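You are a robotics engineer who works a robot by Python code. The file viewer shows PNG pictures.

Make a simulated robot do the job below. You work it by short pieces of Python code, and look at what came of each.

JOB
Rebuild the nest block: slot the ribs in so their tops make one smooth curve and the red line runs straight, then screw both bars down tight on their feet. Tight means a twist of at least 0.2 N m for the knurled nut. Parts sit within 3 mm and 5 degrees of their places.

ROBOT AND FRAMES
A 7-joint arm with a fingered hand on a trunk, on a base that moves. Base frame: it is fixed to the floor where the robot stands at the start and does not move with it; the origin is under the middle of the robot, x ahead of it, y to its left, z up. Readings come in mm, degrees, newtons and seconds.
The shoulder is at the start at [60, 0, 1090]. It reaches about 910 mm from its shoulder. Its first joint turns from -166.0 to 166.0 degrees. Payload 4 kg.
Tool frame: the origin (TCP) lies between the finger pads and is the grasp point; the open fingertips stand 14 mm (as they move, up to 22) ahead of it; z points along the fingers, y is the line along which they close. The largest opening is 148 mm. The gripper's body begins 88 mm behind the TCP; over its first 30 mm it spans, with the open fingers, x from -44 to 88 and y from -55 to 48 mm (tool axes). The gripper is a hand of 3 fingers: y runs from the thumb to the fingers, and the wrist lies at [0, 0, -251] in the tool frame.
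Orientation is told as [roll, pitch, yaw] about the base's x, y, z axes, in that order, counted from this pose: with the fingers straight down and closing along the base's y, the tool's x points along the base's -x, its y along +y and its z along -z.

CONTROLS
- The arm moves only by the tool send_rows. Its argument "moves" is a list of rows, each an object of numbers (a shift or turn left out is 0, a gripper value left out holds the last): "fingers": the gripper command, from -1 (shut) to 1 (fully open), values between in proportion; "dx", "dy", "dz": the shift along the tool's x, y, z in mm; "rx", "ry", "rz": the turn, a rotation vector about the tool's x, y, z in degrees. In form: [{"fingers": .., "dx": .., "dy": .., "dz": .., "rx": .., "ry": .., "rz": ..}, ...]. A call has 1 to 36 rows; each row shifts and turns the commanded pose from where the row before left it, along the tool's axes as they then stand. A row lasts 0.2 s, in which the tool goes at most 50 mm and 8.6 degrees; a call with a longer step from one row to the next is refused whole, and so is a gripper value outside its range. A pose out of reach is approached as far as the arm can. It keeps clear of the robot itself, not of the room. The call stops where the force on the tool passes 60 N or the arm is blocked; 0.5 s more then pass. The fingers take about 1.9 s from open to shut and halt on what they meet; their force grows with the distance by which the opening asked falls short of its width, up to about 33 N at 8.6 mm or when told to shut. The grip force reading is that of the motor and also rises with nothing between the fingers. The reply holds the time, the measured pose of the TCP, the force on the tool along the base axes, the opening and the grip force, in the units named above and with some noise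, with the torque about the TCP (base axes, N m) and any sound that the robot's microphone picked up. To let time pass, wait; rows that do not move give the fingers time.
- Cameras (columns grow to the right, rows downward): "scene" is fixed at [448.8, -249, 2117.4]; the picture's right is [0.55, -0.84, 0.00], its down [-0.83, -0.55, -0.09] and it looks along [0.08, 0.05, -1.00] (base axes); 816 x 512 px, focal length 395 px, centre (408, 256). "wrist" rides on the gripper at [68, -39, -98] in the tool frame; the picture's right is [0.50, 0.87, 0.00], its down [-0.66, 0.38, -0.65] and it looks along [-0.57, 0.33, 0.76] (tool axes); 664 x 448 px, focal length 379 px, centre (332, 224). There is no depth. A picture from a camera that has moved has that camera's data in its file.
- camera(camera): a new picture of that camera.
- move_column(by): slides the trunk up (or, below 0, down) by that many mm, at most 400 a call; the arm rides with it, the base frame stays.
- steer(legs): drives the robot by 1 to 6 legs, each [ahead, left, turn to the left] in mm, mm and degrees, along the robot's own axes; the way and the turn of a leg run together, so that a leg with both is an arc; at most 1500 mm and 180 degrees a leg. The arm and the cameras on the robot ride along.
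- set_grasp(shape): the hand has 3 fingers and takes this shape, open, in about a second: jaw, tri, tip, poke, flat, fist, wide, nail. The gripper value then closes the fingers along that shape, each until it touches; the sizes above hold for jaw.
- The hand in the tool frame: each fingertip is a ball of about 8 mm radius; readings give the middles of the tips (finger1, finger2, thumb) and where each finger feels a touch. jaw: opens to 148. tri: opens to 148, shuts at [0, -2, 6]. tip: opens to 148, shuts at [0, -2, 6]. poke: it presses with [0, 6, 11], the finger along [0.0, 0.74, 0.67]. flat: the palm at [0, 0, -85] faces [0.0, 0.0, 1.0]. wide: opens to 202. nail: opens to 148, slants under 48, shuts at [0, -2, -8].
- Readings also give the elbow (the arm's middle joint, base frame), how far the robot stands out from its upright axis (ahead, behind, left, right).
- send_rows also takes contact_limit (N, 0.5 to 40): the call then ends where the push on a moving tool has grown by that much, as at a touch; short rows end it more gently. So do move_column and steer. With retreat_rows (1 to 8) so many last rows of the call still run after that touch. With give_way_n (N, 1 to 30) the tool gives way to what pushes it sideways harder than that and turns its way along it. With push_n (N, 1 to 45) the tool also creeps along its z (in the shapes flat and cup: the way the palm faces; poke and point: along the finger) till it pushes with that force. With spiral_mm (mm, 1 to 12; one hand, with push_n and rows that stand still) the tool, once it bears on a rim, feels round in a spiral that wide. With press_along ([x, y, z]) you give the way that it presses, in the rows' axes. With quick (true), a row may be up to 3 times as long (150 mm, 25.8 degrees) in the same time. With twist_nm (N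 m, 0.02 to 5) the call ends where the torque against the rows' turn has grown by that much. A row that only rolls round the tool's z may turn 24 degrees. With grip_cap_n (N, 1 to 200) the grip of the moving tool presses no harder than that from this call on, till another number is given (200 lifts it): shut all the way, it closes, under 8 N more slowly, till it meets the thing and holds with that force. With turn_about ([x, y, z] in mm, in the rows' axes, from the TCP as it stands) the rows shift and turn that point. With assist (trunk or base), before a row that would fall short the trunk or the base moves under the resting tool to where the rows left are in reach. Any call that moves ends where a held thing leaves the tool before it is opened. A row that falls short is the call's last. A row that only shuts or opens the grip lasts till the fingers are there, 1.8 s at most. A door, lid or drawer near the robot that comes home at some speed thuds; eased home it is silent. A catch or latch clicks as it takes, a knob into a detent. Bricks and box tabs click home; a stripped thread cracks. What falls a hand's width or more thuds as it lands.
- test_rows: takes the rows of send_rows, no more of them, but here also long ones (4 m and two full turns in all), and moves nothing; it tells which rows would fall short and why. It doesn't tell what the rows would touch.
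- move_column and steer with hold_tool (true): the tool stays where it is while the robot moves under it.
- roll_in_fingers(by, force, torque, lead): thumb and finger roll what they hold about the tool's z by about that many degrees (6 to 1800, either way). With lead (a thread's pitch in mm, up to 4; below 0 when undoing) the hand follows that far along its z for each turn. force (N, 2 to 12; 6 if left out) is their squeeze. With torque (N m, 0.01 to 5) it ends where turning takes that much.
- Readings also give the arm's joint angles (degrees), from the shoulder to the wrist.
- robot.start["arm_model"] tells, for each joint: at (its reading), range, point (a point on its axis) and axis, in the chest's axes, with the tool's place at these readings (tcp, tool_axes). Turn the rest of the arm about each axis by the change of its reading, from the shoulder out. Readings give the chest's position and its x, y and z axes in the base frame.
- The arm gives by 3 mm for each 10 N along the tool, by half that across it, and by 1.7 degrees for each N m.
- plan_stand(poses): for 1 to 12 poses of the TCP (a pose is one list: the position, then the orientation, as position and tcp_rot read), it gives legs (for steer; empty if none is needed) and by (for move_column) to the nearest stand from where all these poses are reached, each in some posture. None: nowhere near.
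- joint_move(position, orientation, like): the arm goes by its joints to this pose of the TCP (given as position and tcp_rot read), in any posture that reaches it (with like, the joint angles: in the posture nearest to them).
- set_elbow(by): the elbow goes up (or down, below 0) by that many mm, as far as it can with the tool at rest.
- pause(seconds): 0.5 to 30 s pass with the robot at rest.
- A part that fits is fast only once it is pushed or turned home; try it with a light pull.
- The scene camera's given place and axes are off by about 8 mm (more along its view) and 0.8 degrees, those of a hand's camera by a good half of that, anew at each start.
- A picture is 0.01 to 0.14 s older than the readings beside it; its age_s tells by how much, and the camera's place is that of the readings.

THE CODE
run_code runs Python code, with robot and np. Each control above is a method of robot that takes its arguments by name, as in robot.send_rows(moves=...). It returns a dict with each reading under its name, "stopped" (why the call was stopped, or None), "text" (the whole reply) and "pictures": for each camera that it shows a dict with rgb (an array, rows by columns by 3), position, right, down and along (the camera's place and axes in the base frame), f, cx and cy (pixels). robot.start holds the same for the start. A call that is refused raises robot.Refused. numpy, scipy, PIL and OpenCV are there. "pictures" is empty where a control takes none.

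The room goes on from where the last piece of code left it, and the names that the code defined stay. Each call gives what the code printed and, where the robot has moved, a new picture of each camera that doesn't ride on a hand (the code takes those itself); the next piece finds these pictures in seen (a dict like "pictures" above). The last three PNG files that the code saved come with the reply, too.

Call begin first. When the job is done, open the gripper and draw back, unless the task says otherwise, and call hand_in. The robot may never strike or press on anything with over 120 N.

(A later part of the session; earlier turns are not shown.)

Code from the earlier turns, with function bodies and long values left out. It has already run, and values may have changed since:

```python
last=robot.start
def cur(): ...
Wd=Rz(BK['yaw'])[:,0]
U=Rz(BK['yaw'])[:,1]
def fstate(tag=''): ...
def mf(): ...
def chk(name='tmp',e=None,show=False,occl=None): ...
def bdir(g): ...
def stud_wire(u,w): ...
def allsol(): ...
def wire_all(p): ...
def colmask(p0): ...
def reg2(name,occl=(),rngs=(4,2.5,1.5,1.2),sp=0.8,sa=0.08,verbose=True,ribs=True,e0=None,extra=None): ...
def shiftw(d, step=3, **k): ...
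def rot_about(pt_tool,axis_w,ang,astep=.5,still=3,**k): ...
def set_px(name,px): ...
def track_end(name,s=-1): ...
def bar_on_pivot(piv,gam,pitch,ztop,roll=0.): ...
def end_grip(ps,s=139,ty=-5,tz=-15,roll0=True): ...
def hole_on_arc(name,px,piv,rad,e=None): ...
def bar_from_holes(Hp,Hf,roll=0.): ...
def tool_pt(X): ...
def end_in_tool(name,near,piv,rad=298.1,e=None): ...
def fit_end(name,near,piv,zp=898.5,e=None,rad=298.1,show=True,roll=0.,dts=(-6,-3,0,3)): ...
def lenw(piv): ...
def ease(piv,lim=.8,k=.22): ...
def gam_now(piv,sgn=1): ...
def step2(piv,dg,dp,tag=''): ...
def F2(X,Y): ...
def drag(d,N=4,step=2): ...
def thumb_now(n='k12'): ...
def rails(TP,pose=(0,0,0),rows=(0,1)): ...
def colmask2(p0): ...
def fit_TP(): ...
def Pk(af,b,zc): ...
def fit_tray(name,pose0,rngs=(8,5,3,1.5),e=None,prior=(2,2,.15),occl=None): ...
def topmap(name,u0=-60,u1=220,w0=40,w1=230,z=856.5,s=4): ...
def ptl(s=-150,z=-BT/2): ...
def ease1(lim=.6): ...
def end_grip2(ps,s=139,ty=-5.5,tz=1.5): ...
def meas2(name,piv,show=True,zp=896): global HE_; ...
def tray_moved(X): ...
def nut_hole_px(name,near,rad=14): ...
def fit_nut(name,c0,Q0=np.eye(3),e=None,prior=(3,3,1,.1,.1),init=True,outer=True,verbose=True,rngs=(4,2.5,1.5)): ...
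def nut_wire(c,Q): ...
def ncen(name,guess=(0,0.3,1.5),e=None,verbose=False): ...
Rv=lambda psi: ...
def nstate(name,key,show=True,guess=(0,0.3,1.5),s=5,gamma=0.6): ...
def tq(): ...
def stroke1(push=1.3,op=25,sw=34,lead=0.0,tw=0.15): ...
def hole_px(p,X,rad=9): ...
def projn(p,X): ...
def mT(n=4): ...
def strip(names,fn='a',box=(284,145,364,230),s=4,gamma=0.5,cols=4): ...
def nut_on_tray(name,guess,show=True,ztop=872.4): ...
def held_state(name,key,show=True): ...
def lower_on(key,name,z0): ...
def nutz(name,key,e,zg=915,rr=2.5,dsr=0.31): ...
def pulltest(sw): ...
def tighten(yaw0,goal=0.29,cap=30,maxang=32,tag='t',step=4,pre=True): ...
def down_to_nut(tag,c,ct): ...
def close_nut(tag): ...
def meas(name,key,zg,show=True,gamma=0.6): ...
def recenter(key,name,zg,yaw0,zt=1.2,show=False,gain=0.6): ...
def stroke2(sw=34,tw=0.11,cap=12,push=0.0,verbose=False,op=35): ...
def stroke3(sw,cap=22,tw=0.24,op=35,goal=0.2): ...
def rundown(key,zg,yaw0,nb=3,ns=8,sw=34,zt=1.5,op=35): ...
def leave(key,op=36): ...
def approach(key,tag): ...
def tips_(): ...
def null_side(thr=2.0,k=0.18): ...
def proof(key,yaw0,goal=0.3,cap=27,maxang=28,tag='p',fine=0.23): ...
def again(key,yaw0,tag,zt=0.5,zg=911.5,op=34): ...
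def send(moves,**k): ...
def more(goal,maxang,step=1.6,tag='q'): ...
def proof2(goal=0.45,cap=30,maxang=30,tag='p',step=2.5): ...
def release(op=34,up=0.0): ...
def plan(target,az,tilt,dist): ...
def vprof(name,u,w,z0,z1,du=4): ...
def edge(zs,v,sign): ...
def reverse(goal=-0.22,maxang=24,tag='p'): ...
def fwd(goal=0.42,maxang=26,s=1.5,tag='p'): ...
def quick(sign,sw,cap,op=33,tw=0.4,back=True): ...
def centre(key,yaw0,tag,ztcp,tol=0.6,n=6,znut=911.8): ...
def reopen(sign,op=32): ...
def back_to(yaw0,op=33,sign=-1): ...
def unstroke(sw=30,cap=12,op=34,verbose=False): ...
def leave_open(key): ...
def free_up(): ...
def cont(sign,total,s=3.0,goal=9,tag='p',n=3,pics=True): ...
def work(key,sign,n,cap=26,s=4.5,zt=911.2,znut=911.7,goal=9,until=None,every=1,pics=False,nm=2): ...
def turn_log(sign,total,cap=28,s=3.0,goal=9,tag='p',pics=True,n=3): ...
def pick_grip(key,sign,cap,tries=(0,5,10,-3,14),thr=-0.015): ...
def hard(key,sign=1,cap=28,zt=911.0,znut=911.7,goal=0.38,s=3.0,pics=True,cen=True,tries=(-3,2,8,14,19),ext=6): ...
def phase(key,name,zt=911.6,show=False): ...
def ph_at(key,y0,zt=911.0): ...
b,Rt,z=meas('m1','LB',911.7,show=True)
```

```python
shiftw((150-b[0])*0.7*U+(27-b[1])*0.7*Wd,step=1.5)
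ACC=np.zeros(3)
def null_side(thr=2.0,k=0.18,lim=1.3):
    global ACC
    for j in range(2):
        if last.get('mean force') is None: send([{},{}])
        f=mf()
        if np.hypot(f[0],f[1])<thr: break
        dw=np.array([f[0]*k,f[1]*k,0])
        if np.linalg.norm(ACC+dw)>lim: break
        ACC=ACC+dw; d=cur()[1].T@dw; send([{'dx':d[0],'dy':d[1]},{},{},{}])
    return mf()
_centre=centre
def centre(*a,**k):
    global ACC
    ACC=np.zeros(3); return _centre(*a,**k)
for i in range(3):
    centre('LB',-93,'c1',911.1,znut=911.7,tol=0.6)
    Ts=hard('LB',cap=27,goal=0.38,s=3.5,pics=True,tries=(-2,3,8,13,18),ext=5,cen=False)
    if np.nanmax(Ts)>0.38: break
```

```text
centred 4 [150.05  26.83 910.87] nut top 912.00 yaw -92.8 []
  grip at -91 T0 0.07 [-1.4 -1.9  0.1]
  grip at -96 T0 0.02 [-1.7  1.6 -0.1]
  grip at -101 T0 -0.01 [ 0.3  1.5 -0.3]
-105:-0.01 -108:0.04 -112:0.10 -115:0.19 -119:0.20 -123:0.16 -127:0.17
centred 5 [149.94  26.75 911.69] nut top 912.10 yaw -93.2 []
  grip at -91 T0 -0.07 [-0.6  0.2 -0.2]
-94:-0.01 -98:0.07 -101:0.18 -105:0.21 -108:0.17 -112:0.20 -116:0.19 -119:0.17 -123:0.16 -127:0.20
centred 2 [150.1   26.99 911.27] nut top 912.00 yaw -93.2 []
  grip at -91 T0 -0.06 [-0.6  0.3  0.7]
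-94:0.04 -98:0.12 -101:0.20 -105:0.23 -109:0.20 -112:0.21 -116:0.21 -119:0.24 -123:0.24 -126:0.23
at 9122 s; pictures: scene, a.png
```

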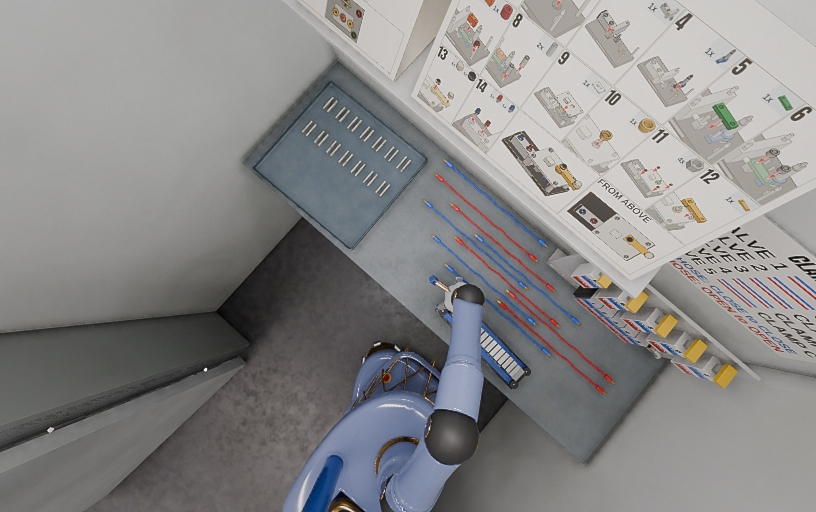

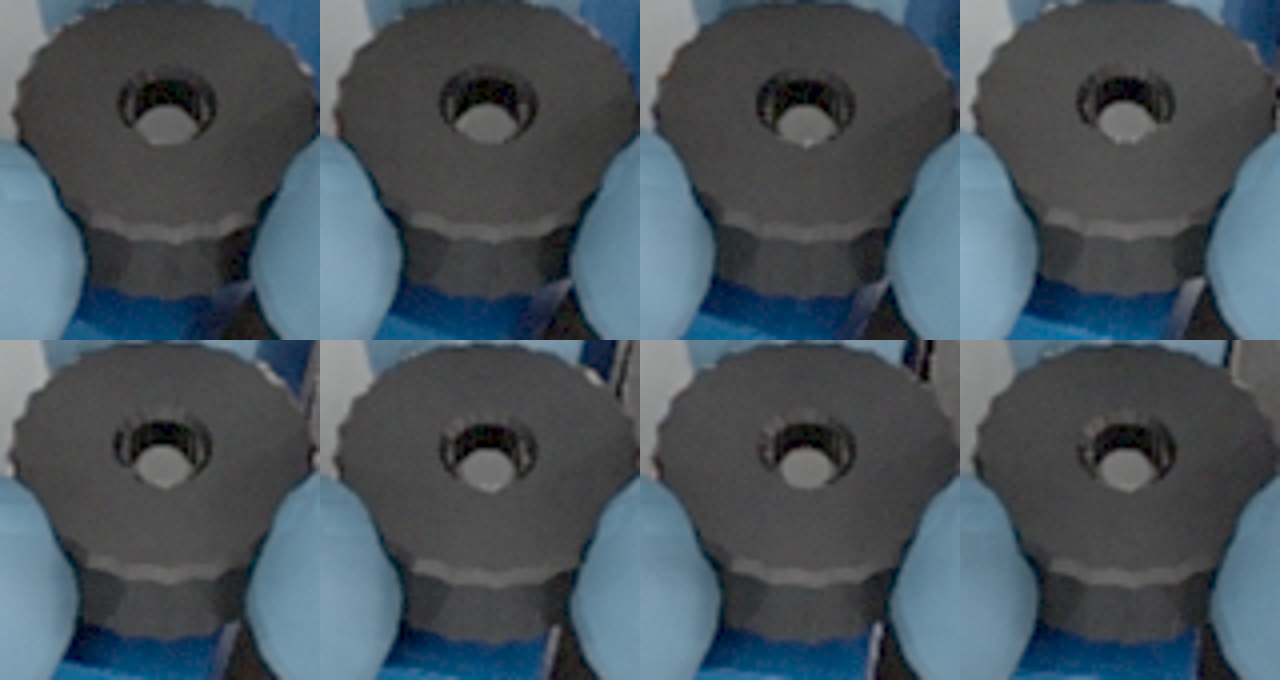

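```python
for i in range(3):
    centre('LB',-93,'c1',911.1,znut=911.7,tol=0.6)
    Ts=hard('LB',cap=28,goal=0.39,s=3.2,pics=True,tries=(-2,3,8,13,18),ext=6,cen=False)
    if np.nanmax(Ts)>0.39: break
```

```text
centred 3 [149.61  27.18 911.79] nut top 912.00 yaw -93.2 []
  grip at -91 T0 -0.07 [0.8 1.2 0.3]
-94:0.04 -97:0.10 -100:0.18 -103:0.21 -106:0.21 -109:0.20 -112:0.15 -115:0.16 -118:0.17 -121:0.18 -124:0.18 -127:0.21
centred 1 [149.68  26.9  911.5 ] nut top 911.90 yaw -93.2 []
  grip at -91 T0 -0.06 [-2.6 -0.4  0.4]
-106:0.29 None [-2.83 -3.08 -0.06] ['touch: [[10.3, 8.0, 4.0], [-10.1, 7.4, 4.3], [0.3, -12.0, 3.9]]']
-112:0.29 None [-2.82 -2.86  0.03] ['touch: [[11.1, 7.5, 4.6], [-10.2, 6.7, 5.2], [-0.7, -11.2, 4.6]]']
-115:0.37 None [-3.71 -3.02  0.31] ['touch: [[11.2, 8.6, 5.9], [-9.4, 6.9, 4.9], [0.8, -13.3, 5.7]]']
-118:0.53 None [-2.35 -3.73  0.48] ['touch: [[11.2, 7.7, 4.9], [-9.9, 8.1, 5.3], [0.7, -12.6, 3.7]]']
-94:0.04 -97:0.10 -100:0.18 -103:0.24 -106:0.29 -109:0.25 -112:0.29 -115:0.37 -118:0.53
late drift
freed t 9207.7 op 33.9 gf 0.0 [[22.2, 12.3, 5.6], [-20.5, 12.3, 5.5], [0.8, -24.8, 6.1]] [-0.19, -0.46, 0.98] []
at 9208 s; pictures: scene, a.png
```

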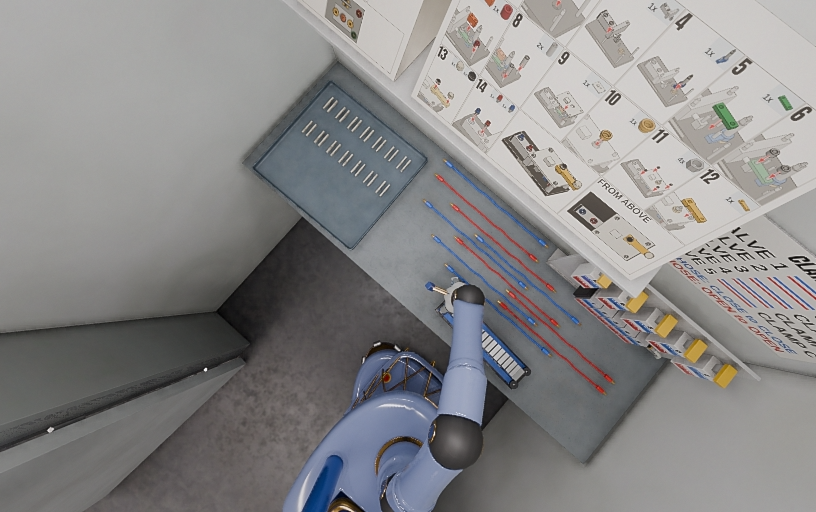

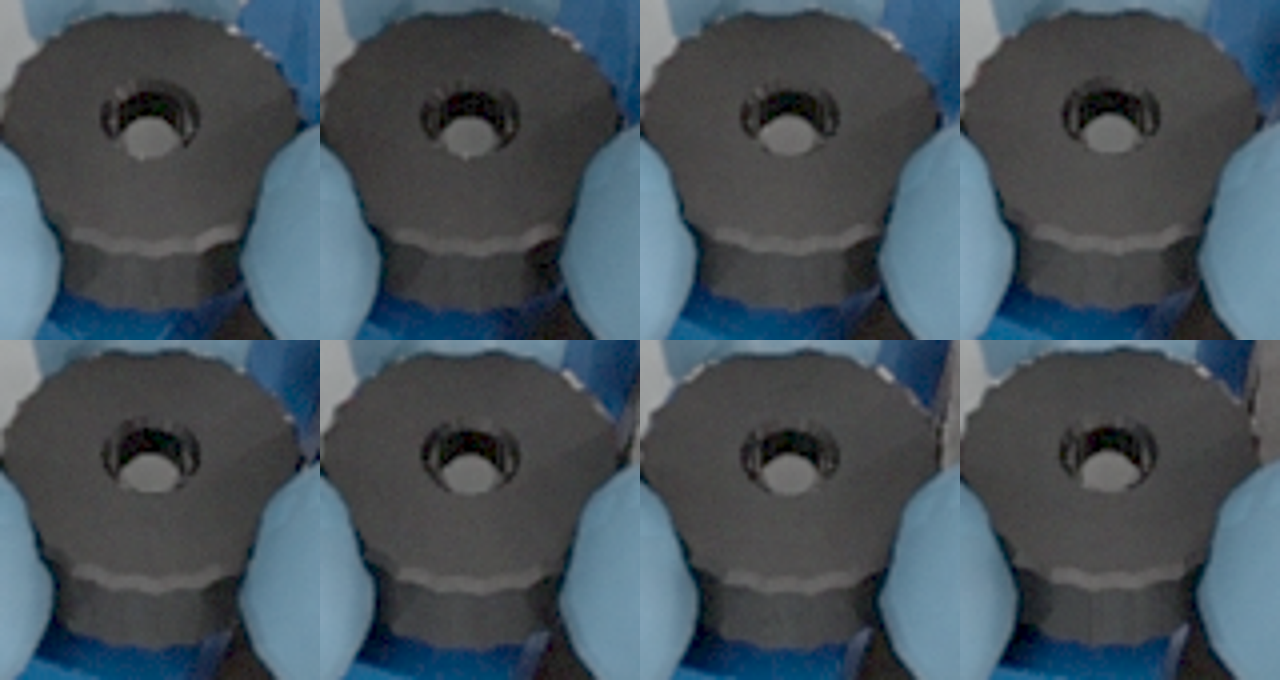

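```python
leave_open('LB')
approach('RB','r')
for i in range(3):
    centre('RB',9,'c1',910.9,znut=911.2,tol=0.6)
    Ts=hard('RB',sign=-1,cap=27,goal=0.45,s=4,pics=(i==2),tries=(0,5,10,15),ext=4,cen=False)
```

```text
mid t 9209.7 op 33.6 gf 0.0 [[20.9, 11.4, 5.9], [-20.5, 12.3, 5.5], [0.8, -24.8, 6.1]] [0.08, -0.51, -0.03] []
None
up t 9211.3 op 33.6 gf 0.0 [[20.9, 11.4, 5.9], [-20.5, 12.3, 5.5], [0.8, -24.8, 6.1]] [0.35, 0.11, 0.07] []
t 9219.6 pos [442.2, -676.7, 1045.2] rot [-0.1, -0.1, 23.6] F [-0.2, 0.7, 0.2] T [0.01, 0.01, 0.01] open 33.3 gf 0.0 stop None
t 9220.6 pos [438.4, -672.8, 1002.2] rot [-0.1, 0.1, 23.5] F [0.6, -0.6, -0.5] T [-0.01, -0.01, 0.02] open 33.3 gf 0.0 stop None
[-148.52   26.51 1003.21]
[-150.61   26.61  964.62]
[-150.35   27.42  929.78]
None
 t 9230.1 op 33.3 gf 0.1 [[20.9, 11.4, 5.9], [-20.5, 12.3, 5.5], [0.8, -24.8, 6.1]] [-0.01, 0.22, 0.2] []
centred 2 [-150.29   27.36  911.55] nut top 911.40 yaw 8.9 []
  grip at 9 T0 0.09 [ 0.2 -1.4  0.3]
13:0.06 16:-0.11 20:-0.21 24:-0.27 28:-0.30 32:-0.32 35:-0.35 39:-0.29
centred 1 [-150.05   26.51  911.22] nut top 911.40 yaw 8.6 ['touch: [[36.7, 20.3, 1.4], -, -]']
  grip at 9 T0 0.01 [ 0.  -1.8 -0.1]
13:-0.07 16:-0.19 20:-0.28 24:-0.31 28:-0.23 32:-0.17 36:-0.20 40:-0.14
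centred 2 [-149.68   27.2   910.66] nut top 911.30 yaw 8.8 []
  grip at 9 T0 -0.01 [ 0.7 -2.   0.1]
  grip at 14 T0 -0.05 [ 0.8 -2.9  0.1]
  grip at 19 T0 -0.07 [-0.2 -0.8  0.1]
  grip at 24 T0 0.06 [1.  2.6 0.2]
40:-0.01 None [-1.61 -4.79 -0.18] ['touch: [[9.8, 6.6, 4.6], [-11.1, 6.0, 5.0], [-0.4, -13.3, 3.5]]']
28:-0.08 32:0.09 36:0.11 40:-0.01
at 9333 s; pictures: scene, a.png
```

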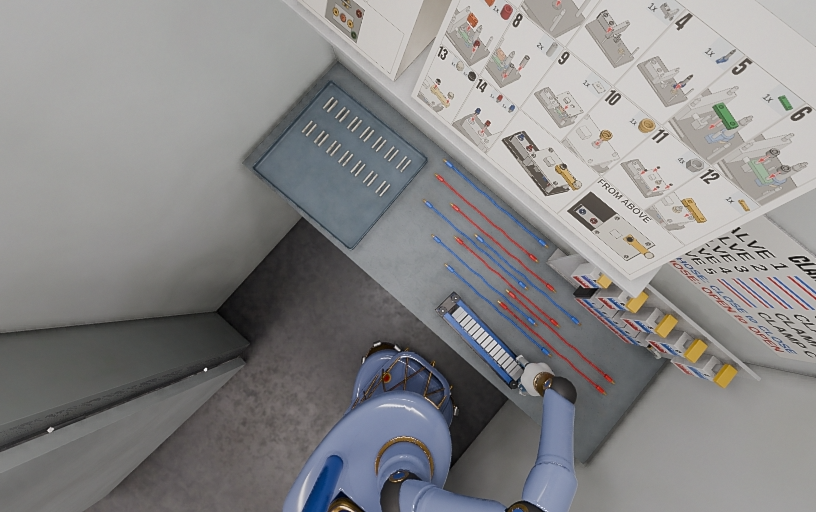

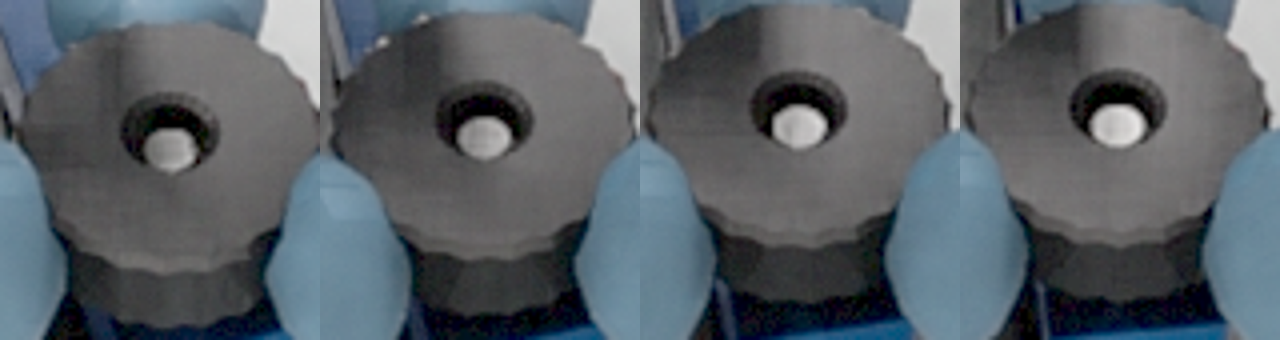

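```python
for i in range(4):
    centre('RB',9,'c1',910.9,znut=911.3,tol=0.6)
    Ts=hard('RB',sign=-1,cap=25,goal=0.45,s=4.5,pics=(i==3),tries=(0,5,-3,10),ext=4,cen=False)
```

```text
centred 1 [-149.5    26.91  911.59] nut top 911.50 yaw 9.1 []
  grip at 9 T0 -0.00 [ 0.8 -1.2 -0. ]
  grip at 14 T0 -0.06 [-0.2 -0.9 -0.1]
  grip at 6 T0 0.04 [ 0.4 -0.7  0.2]
10:-0.06 14:-0.13 18:-0.26 22:-0.29 27:-0.15 31:-0.14 35:-0.16 40:-0.15
centred 4 [-150.1    26.78  910.95] nut top 911.50 yaw 9.0 ['touch: [[36.7, 19.3, 1.0], -, -]']
  grip at 9 T0 -0.03 [-0.3 -1.2  0.6]
  grip at 14 T0 -0.07 [ 0.2 -0.9 -0.1]
  grip at 6 T0 0.01 [-0.6  0.1 -0.2]
10:-0.07 14:-0.17 18:-0.21 23:-0.21 27:-0.18 31:-0.20 36:-0.22 40:-0.19
centred 2 [-149.95   26.94  911.03] nut top 911.40 yaw 9.0 []
  grip at 9 T0 -0.02 [0.8 0.  0. ]
  grip at 14 T0 -0.06 [ 0.3 -0.1  0.4]
  grip at 6 T0 0.05 [ 0.5 -1.1 -0.2]
10:-0.06 14:-0.13 18:-0.24 23:-0.14 27:-0.15 31:-0.16 36:-0.16 40:-0.14
centred 2 [-150.12   26.73  910.43] nut top 911.50 yaw 8.9 ['touch: [[36.7, 19.7, 0.1], -, -]']
  grip at 9 T0 -0.04 [ 0.1 -2.7  0.7]
  grip at 14 T0 -0.05 [ 0.1 -1.  -0.2]
  grip at 6 T0 0.03 [ 0.  -1.4  0.5]
10:-0.06 14:-0.14 18:-0.16 23:-0.10 27:-0.09 31:-0.14 35:-0.10 40:-0.11
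at 9507 s; pictures: scene, a.png
```

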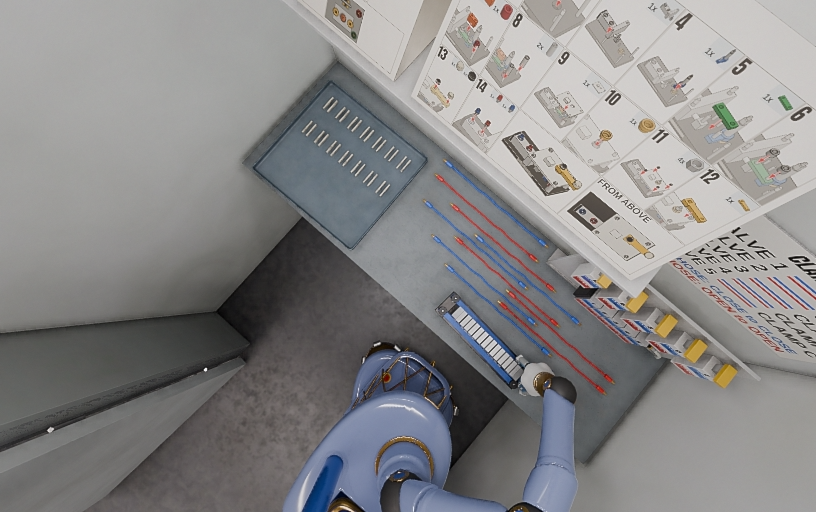

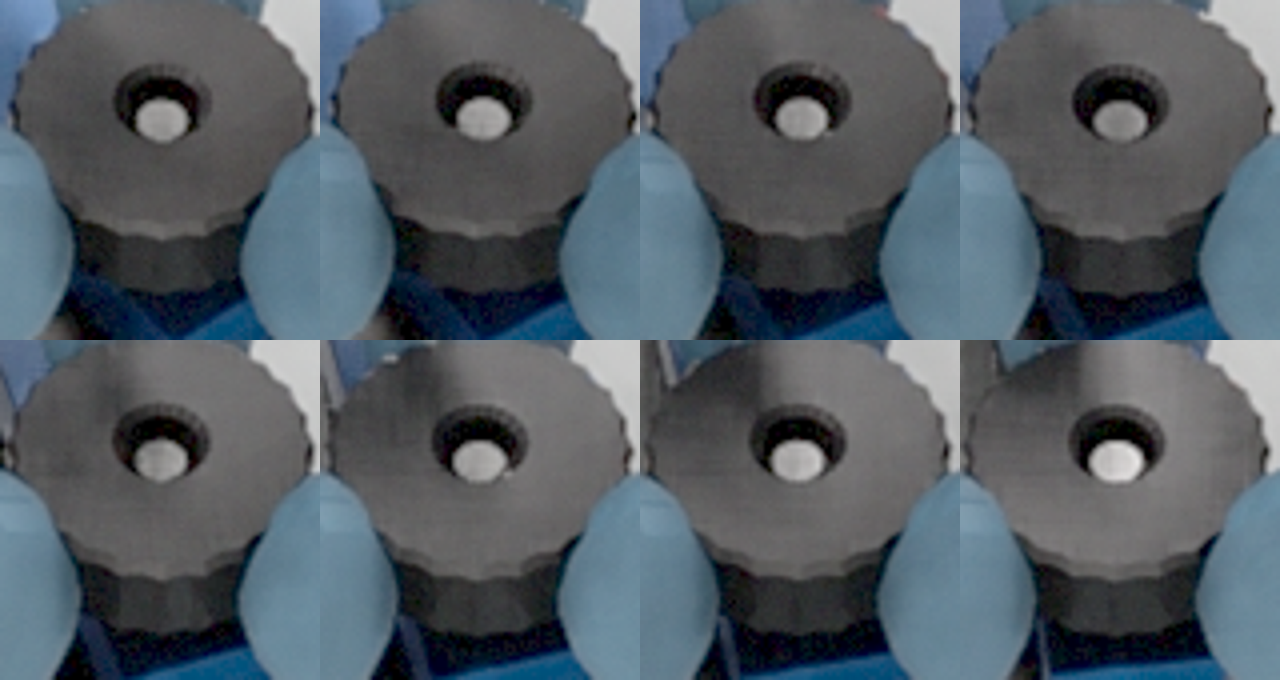

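```python
leave_open('RB')
approach('LB','l')
for i in range(3):
    centre('LB',-122,'c1',911.2,znut=911.5,tol=0.6)
    Ts=hard('LB',sign=-1,cap=25,goal=0.45,s=4.5,pics=False,tries=(0,5,-3,10),ext=4,cen=False)
```

```text
mid t 9508.5 op 34.3 gf 0.0 [[20.9, 11.6, 6.3], [-21.8, 13.2, 5.1], [-0.1, -25.0, 5.5]] [-0.07, 0.36, -0.26] []
None
up t 9510.1 op 34.3 gf 0.1 [[20.9, 11.6, 6.3], [-21.8, 13.2, 5.1], [-0.1, -25.0, 5.5]] [-0.35, 0.09, 0.15] []
t 9518.3 pos [508.7, -385.2, 1036.6] rot [0.2, -0.1, -110.5] F [-0.2, 0.3, 0.4] T [-0.01, 0.03, 0.0] open 34.3 gf 0.0 stop None
t 9519.4 pos [504.7, -382.8, 1001.4] rot [0.0, -0.1, -110.0] F [-0.7, 0.3, 0.2] T [0.01, 0.01, 0.0] open 34.3 gf 0.0 stop None
[ 150.52   23.5  1002.32]
[151.13  25.75 964.92]
[150.04  25.83 928.75]
None
 t 9529.0 op 34.3 gf 0.0 [[20.9, 11.6, 6.3], [-21.8, 13.2, 5.1], [-0.1, -25.0, 5.5]] [0.3, 0.22, -0.1] []
centred 1 [149.7   26.86 911.68] nut top 911.90 yaw -121.6 []
  grip at -121 T0 0.07 [1.8 1.9 0.6]
-117:0.08 None [ 0.95  4.08 -0.54] ['touch: [[11.2, 7.2, 6.3], [-12.4, 4.5, 5.6], [0.9, -12.4, 4.9]]']
-117:0.08 -113:-0.06 -108:-0.17 -104:-0.22 -99:-0.16 -94:-0.19 -90:-0.16
centred 1 [149.81  26.78 911.29] nut top 911.80 yaw -122.1 []
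  grip at -122 T0 0.06 [-1.2 -1.  -0.1]
-118:-0.01 -113:-0.12 -108:-0.15 -104:-0.12 -99:-0.15 -94:-0.09 -90:-0.13
centred 0 [149.92  27.11 910.88] nut top 911.70 yaw -122.1 []
  grip at -122 T0 0.06 [-0.5 -0.8 -0. ]
-118:-0.06 -113:-0.11 -108:-0.11 -103:-0.12 -99:-0.12 -94:-0.05 -89:-0.13
at 9610 s; pictures: scene
```

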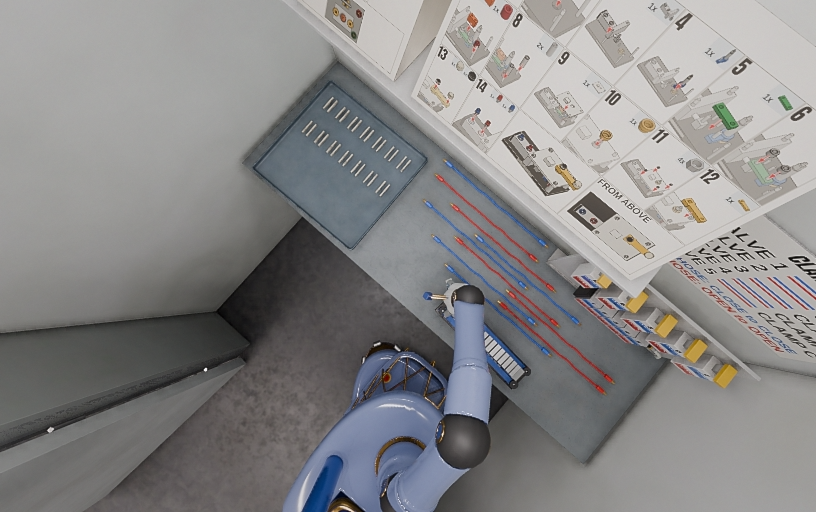

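```python
o=work('LB',-1,6,cap=17,s=7.25,every=1,zt=911.6,znut=911.9,nm=2,until=lambda m:m<0.04)
```

```text
centred 3 [149.88  26.53 912.18] nut top 911.80 yaw -121.9 []
T0 0.03 F(-1.0 -0.1 -0.3) -115:-0.11(0) -108:-0.12(0) -101:-0.07(0) -93:-0.04(0)
   mean 0.07
centred 1 [149.58  27.12 911.83] nut top 911.80 yaw -122.0 []
T0 0.01 F(-1.1 0.4 -0.1) -115:-0.09(0) -108:-0.07(1) -100:-0.08(0) -93:-0.07(1)
   mean 0.07
centred 5 [150.    27.22 911.81] nut top 912.20 yaw -122.2 []
T0 -0.04 F(-0.6 0.9 0.2) -115:-0.07(0) -108:-0.08(0) -101:-0.04(-0) -94:-0.06(0)
   mean 0.06
centred 5 [150.9   26.97 911.98] nut top 912.20 yaw -122.2 []
T0 -0.05 F(-0.3 -0.7 -0.4) -115:-0.08(-0) -108:-0.04(0) -101:-0.04(-0) -94:-0.08(-0)
   mean 0.05
centred 5 [150.96  27.12 911.22] nut top 911.90 yaw -121.8 []
T0 -0.02 F(-1.6 0.6 -0.2) -115:-0.01(0) -108:-0.04(-0) -100:-0.02(-0) -93:-0.01(-0)
   mean 0.02
at 9699 s; pictures: scene
```

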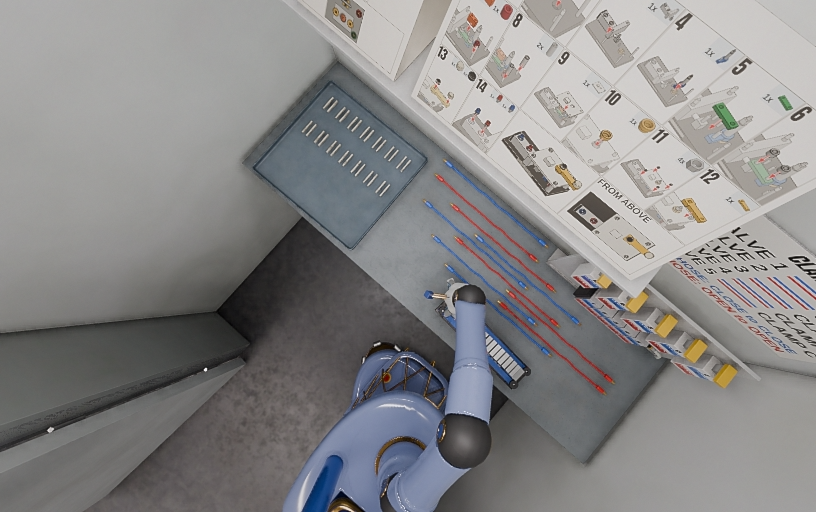

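```python
centre('LB',-122,'c1',912.7,znut=912.2)
st=None
for i in range(8):
    st=unstroke(29,verbose=(i%4==0))
    if st: break
    if i==3: recenter('LB','u1',912.5,-122,zt=0.6)
print(st)
assert not st
centre('LB',-93,'c1',913.0,znut=912.8)
for i in range(8):
    st=stroke2(29,verbose=(i%4==0 or i>5),op=34)
    if st: break
    if i==3: recenter('LB','u1',912.5,-93,zt=0.3)
print(st)
```

```text
centred 1 [150.2   26.75 912.74] nut top 912.30 yaw -122.1 []
  turn -29.0 None F [2.0, 0.6, 0.7] Tz -0.03 gf 8.8
u1 TCP [148.84  26.14 912.27] rpy [  -0.08    0.29 -122.14] nut top 912.60 (guess 912.50) res 0.15 score 0.43 e [-1.32 -0.72  0.47]
  turn -29.1 None F [-0.3, -0.8, -1.3] Tz -0.07 gf 8.5
None
centred 2 [149.7   26.83 913.37] nut top 913.00 yaw -92.9 []
  grip (8.4, 1) turn 28.7 None F [-1.3, -2.1, 0.0] Tz 0.02 gf 11.8
u1 TCP [149.6   28.05 913.71] rpy [ -0.19  -0.06 -92.49] nut top 912.60 (guess 912.50) res -0.15 score 0.67 e [-1.75 -1.07 -0.13]
  grip (8.1, 1) turn 29.1 None F [-1.5, -1.1, 0.4] Tz 0.02 gf 8.5
  grip (11.9, 1) turn 29.1 None F [-0.1, -1.1, 0.8] Tz 0.04 gf 12.0
  grip (12.1, 1) turn 29.1 None F [-0.5, -1.1, -0.4] Tz 0.07 gf 12.3
None
at 9784 s; pictures: scene
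```

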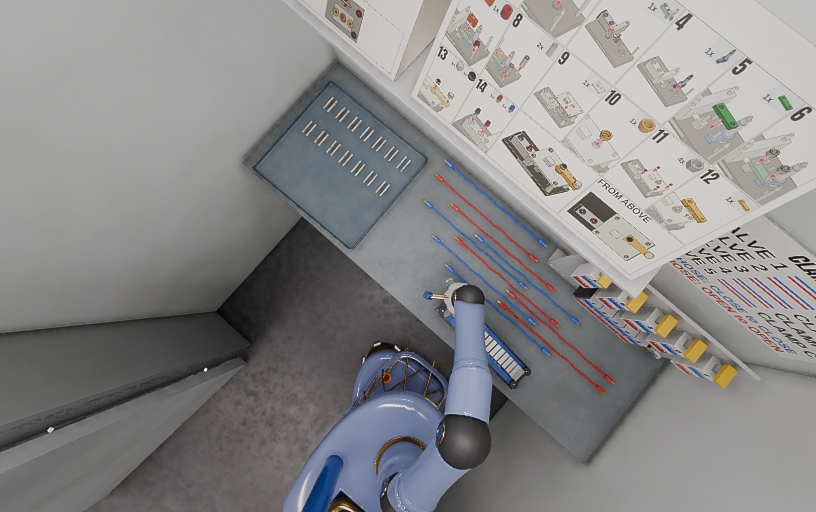

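```python
o=work('LB',+1,6,cap=17,s=7.25,every=1,zt=911.6,znut=912.0,until=lambda m:m>0.125,nm=2,goal=0.3)
```

```text
centred 5 [149.26  27.03 911.96] nut top 912.30 yaw -93.1 []
T0 0.00 F(-2.1 -0.6 -0.0) -100:0.03(-0) -108:0.07(0) -115:0.04(-0) -122:0.04(-0)
   mean 0.05
centred 2 [150.43  27.17 911.28] nut top 912.20 yaw -93.5 []
T0 -0.01 F(-0.5 0.7 0.2) -100:0.04(-1) -107:0.02(-0) -115:0.08(0) -122:0.04(-0)
   mean 0.05
centred 1 [150.18  26.94 911.96] nut top 912.20 yaw -92.8 []
T0 0.04 F(-0.4 -0.4 -0.2) -100:0.04(0) -107:0.06(0) -114:0.04(0) -122:0.08(-0)
   mean 0.06
centred 3 [150.23  27.33 911.89] nut top 912.10 yaw -93.2 []
T0 0.04 F(-0.2 -0.8 -0.1) -100:0.07(1) -107:0.07(0) -114:0.06(0) -122:0.11(0)
   mean 0.08
centred 1 [150.28  27.17 912.02] nut top 912.00 yaw -93.0 []
T0 0.07 F(-1.7 -0.2 -0.4) -100:0.12(1) -107:0.11(-0) -115:0.06(-0) -122:0.07(0)
   mean 0.08
centred 0 [150.05  27.26 911.51] nut top 912.00 yaw -92.6 []
T0 0.06 F(-1.0 0.2 0.1) -100:0.08(-0) -107:0.07(0) -114:0.11(-0) -121:0.11(0)
   mean 0.10
at 9883 s; pictures: scene
```

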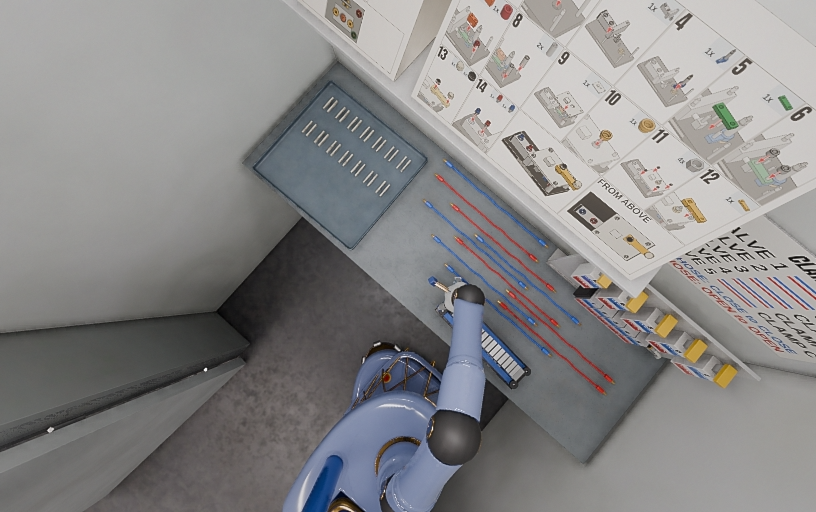

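```python
for i in range(4):
    centre('LB',-93,'c1',911.2,znut=911.7,tol=0.6)
    Ts=hard('LB',cap=25,goal=0.34,s=4,pics=(i==3),tries=(-2,3,8,13,18),ext=6,cen=False)
    if np.nanmax(Ts)>0.34: break
```

```text
centred 2 [150.03  26.94 911.  ] nut top 912.00 yaw -93.0 []
  grip at -91 T0 -0.01 [-0.7 -0.9  0.4]
-95:0.05 -99:0.14 -103:0.14 -107:0.13 -111:0.15 -115:0.13 -119:0.16 -123:0.17 -128:0.14
centred 0 [149.74  26.63 911.54] nut top 911.80 yaw -93.0 []
  grip at -91 T0 -0.02 [-1.5 -0.2  0.2]
-95:0.07 -99:0.17 -103:0.17 -107:0.18 -111:0.19 -115:0.17 -120:0.17 -124:0.19 -128:0.17
centred 0 [150.22  26.67 911.86] nut top 911.80 yaw -92.9 []
  grip at -91 T0 -0.03 [-2.1 -0.7 -0.6]
-95:0.06 -99:0.12 -103:0.20 -107:0.28 -111:0.26 -115:0.20 -119:0.14 -123:0.19 -127:0.25
centred 0 [149.76  26.93 911.2 ] nut top 911.80 yaw -93.0 []
  grip at -91 T0 -0.06 [-0.4 -0.1 -0.1]
-95:0.04 -99:0.18 -103:0.22 -107:0.18 -111:0.18 -116:0.25 -120:0.29 -124:0.23 -128:0.24
at 10009 s; pictures: scene, a.png
```

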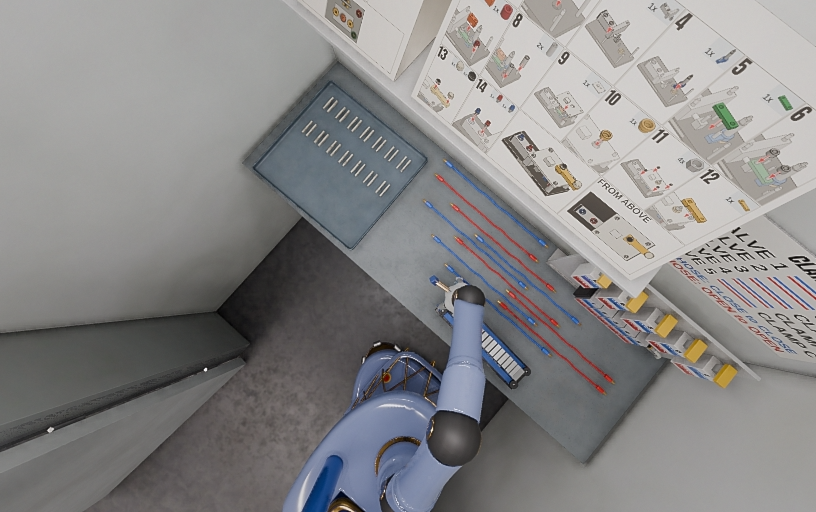

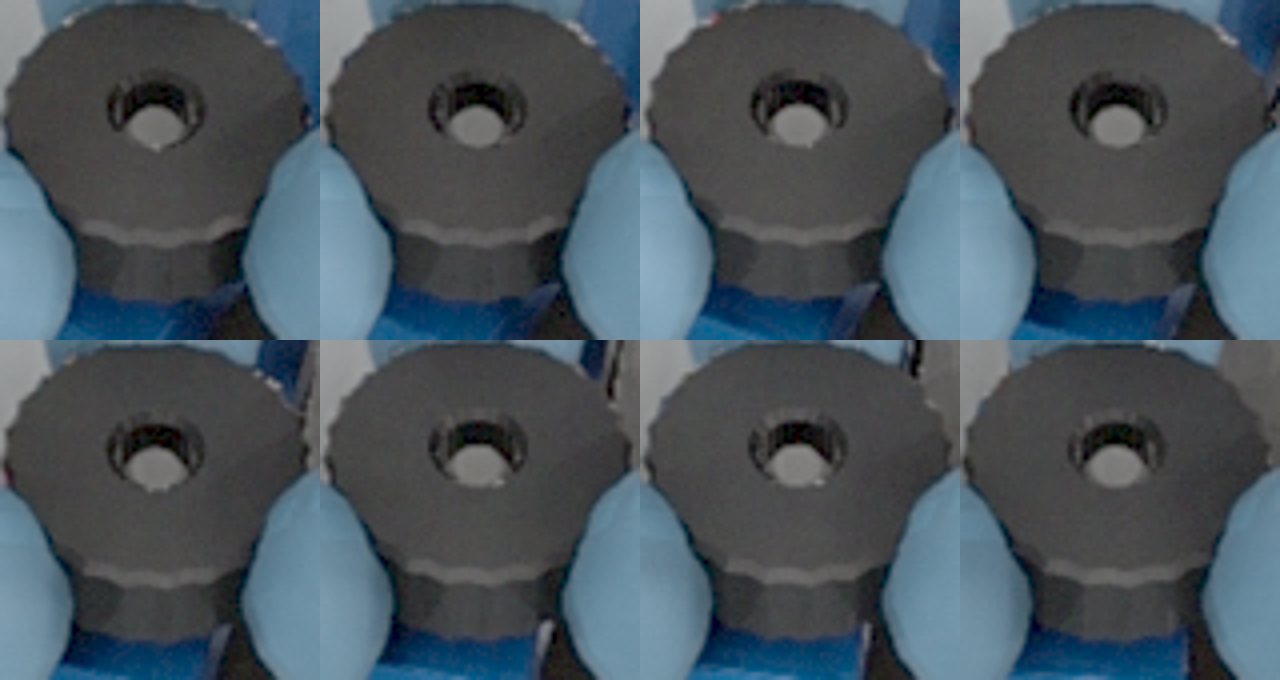

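```python
for i in range(3):
    centre('LB',-93,'c1',911.1,znut=911.6,tol=0.6)
    Ts=hard('LB',cap=28,goal=0.39,s=2.8,pics=True,tries=(-2,3,8,13,18),ext=7,cen=False)
    if np.nanmax(Ts)>0.39: break
```

```text
centred 1 [149.57  26.58 911.22] nut top 911.80 yaw -93.0 []
  grip at -91 T0 -0.05 [-0.2 -0.3  0.1]
-94:0.04 -96:0.10 -99:0.16 -102:0.23 -104:0.29 -106:0.31 -109:0.32 -112:0.25 -115:0.26 -117:0.30 -120:0.44
at 10044 s; pictures: scene, a.png
```

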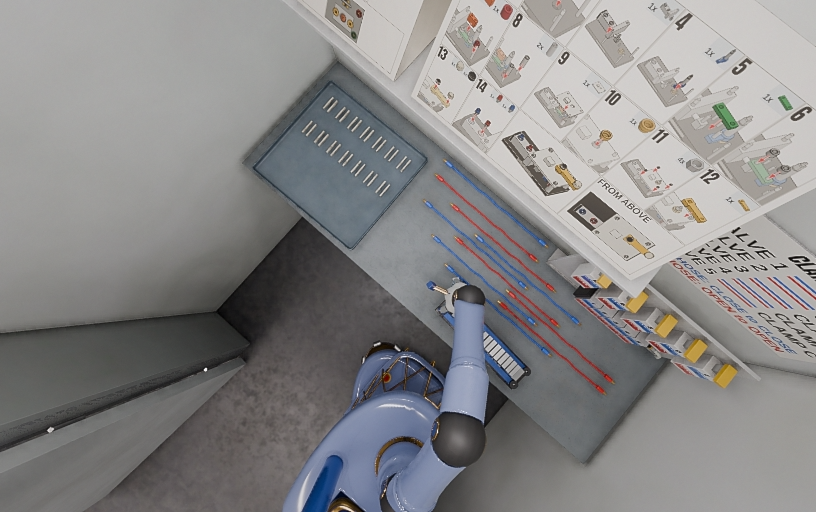

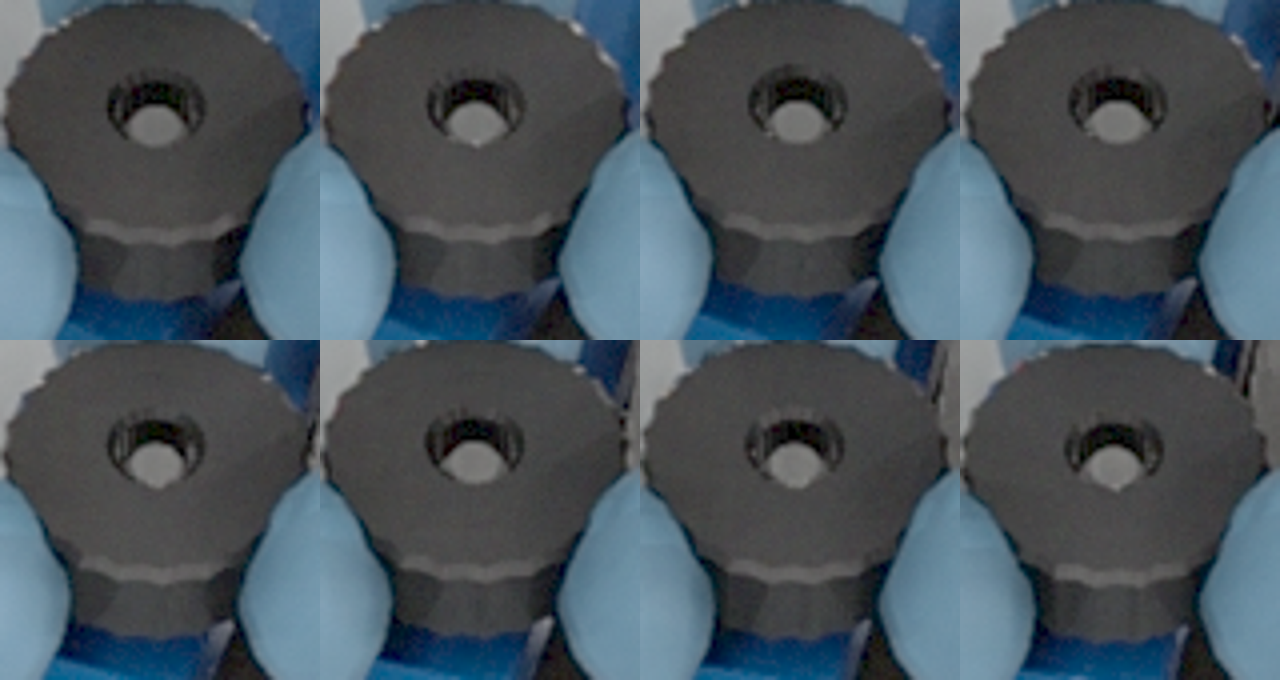

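```python
leave_open('LB')
approach('RB','r')
for i in range(4):
    centre('RB',36,'c1',910.8,znut=911.4,tol=0.6)
    Ts=hard('RB',cap=27,goal=0.39,s=3.8,pics=(i==3),tries=(-2,3,8,13,18),ext=7,cen=False)
    if np.nanmax(Ts)>0.39: break
```

```text
mid t 10046.1 op 33.7 gf 0.0 [[20.6, 11.9, 5.7], [-22.0, 11.7, 6.1], [-0.6, -24.6, 6.1]] [0.12, 0.16, 0.37] []
None
up t 10047.7 op 33.7 gf 0.1 [[20.6, 11.9, 5.7], [-22.0, 11.7, 6.1], [-0.6, -24.6, 6.1]] [-0.41, -0.04, 0.34] []
t 10055.9 pos [439.0, -675.0, 1037.6] rot [0.2, 0.0, 23.9] F [-0.6, -0.4, -0.1] T [0.02, 0.04, -0.03] open 33.7 gf 0.1 stop None
t 10056.9 pos [440.1, -674.9, 1000.7] rot [-0.2, -0.2, 23.3] F [0.3, 0.3, -0.5] T [-0.07, -0.01, 0.0] open 33.7 gf 0.0 stop None
[-149.44   28.35 1002.04]
[-150.08   27.9   962.37]
[-149.8    28.36  927.71]
None
 t 10066.4 op 33.7 gf 0.0 [[20.6, 11.9, 5.7], [-22.0, 11.7, 6.1], [-0.6, -24.6, 6.1]] [-0.25, 0.1, 0.28] []
centred 1 [-150.05   26.85  911.34] nut top 911.70 yaw 36.0 []
  grip at 38 T0 0.03 [ 1.9 -1.9  0.3]
  grip at 33 T0 0.07 [ 1.8 -0.4 -0.3]
  grip at 28 T0 -0.05 [-1.5  0.5 -0.1]
21:0.10 None [-2.25  3.6   0.29] ['touch: [[10.0, 4.2, 4.9], [-11.1, 6.5, 5.1], [-1.4, -14.9, 5.3]]']
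17:0.20 None [-0.53  4.27  0.05] ['touch: [[9.2, 3.9, 5.1], [-13.0, 6.3, 5.8], [-0.7, -14.6, 4.6]]']
14:0.17 None [-2.55  5.06 -0.19] ['touch: [[9.2, 5.7, 4.8], [-12.1, 5.3, 4.8], [-0.4, -14.9, 5.2]]']
10:0.22 None [1.35 5.21 0.01] ['touch: [[8.0, 3.6, 5.9], [-12.3, 4.9, 5.5], [-1.4, -15.3, 4.9]]']
6:0.19 None [ 1.84  5.05 -0.18] ['touch: [[8.7, 4.3, 5.0], [-12.0, 5.3, 4.8], [-1.5, -16.4, 4.8]]']
2:0.22 None [2.66 5.33 0.1 ] ['touch: [[9.0, 3.9, 5.1], [-12.0, 5.0, 4.8], [-1.0, -16.7, 4.3]]']
24:-0.03 21:0.10 17:0.20 14:0.17 10:0.22 6:0.19 2:0.22
late drift
freed t 10107.2 op 33.0 gf 0.0 [[21.0, 11.1, 6.6], [-21.4, 12.0, 5.7], [-0.1, -24.0, 5.4]] [-0.06, -0.08, -0.01] []
centred 5 [-150.62   28.42  910.56] nut top 911.80 yaw 35.8 []
  grip at 38 T0 0.04 [ 1.6  2.1 -0.3]
  grip at 33 T0 -0.03 [-2.4 -0.9 -0.2]
29:0.02 25:0.10 22:0.17 18:0.22 14:0.26 10:0.24 6:0.11 2:0.22
centred 2 [-150.18   26.54  910.98] nut top 911.70 yaw 35.9 []
  grip at 38 T0 -0.09 [-0.4  0.2 -0.2]
34:0.03 30:0.11 26:0.18 23:0.17 18:0.21 15:0.21 11:0.21 6:0.24 2:0.24
centred 2 [-149.76   27.24  910.97] nut top 911.40 yaw 36.1 []
  grip at 38 T0 -0.02 [ 0.9 -2.2 -0. ]
34:0.07 30:0.18 27:0.23 22:0.24 18:0.18 14:0.18 11:0.24 6:0.24 2:0.27
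at 10224 s; pictures: scene, a.png
```

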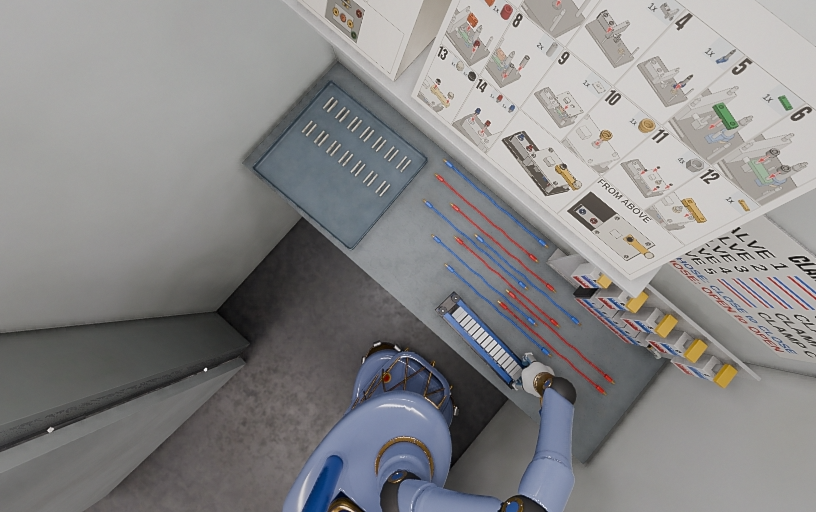

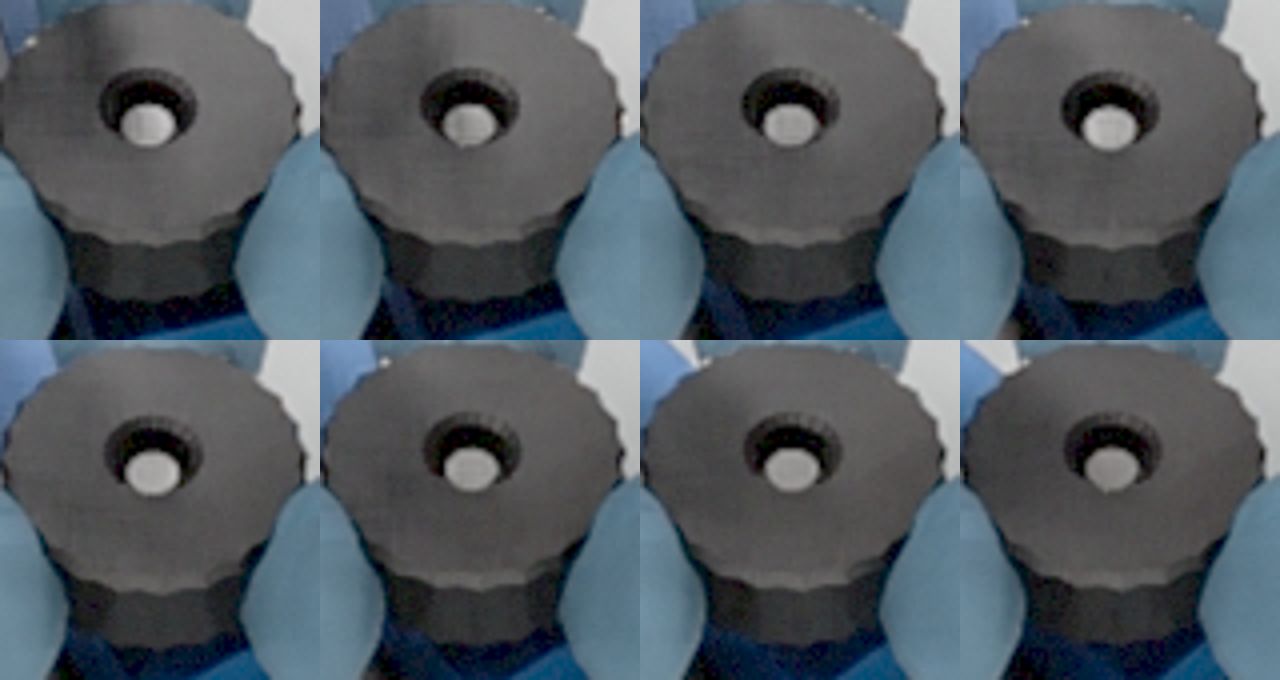

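```python
for i in range(3):
    centre('RB',36,'c1',910.8,znut=911.3,tol=0.6)
    Ts=hard('RB',cap=28,goal=0.41,s=2.8,pics=True,tries=(-2,3,8,13,18),ext=7,cen=False)
    if np.nanmax(Ts)>0.41: break
```

```text
centred 1 [-150.43   27.18  910.78] nut top 911.30 yaw 35.4 []
  grip at 38 T0 -0.02 [ 1.  -2.4 -0.3]
36:0.04 33:0.08 30:0.16 28:0.25 25:0.31 22:0.34 19:0.29 16:0.27 14:0.22 11:0.21 8:0.24 5:0.23 3:0.28
EXTRA {'stopped in row 4': "the force on the tool changed by as much as was asked; the commanded pose now lies on the row's line, as far along as the tool got"}
stopped in row 4: the force on the tool changed by as much as was asked; the commanded pose now lies on the row's line, as far along as the tool got
centred 0 [-150.29   27.34  910.77] nut top 911.30 yaw 17.7 ['touch: [[36.7, 20.5, 0.8], -, -]']
  grip at 38 T0 0.01 [ 0.6 -0.8 -0.6]
  grip at 33 T0 0.05 [ 0.6 -2.  -0.2]
  grip at 28 T0 0.11 [1.4 0.3 0.1]
  grip at 23 T0 -0.08 [-2.6 -0.7 -0.2]
20:0.01 17:-0.08 14:-0.10 11:0.01 8:0.14 5:0.23 3:0.25
centred 2 [-150.07   27.06  911.12] nut top 911.70 yaw 36.3 []
  grip at 38 T0 -0.04 [ 0.5 -0.9  0.5]
35:0.00 33:0.05 30:0.20 28:0.23 25:0.27 22:0.25 20:0.23 16:0.24 14:0.23 11:0.23 8:0.21 6:0.24 3:0.23
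at 10361 s; pictures: scene, a.png
```

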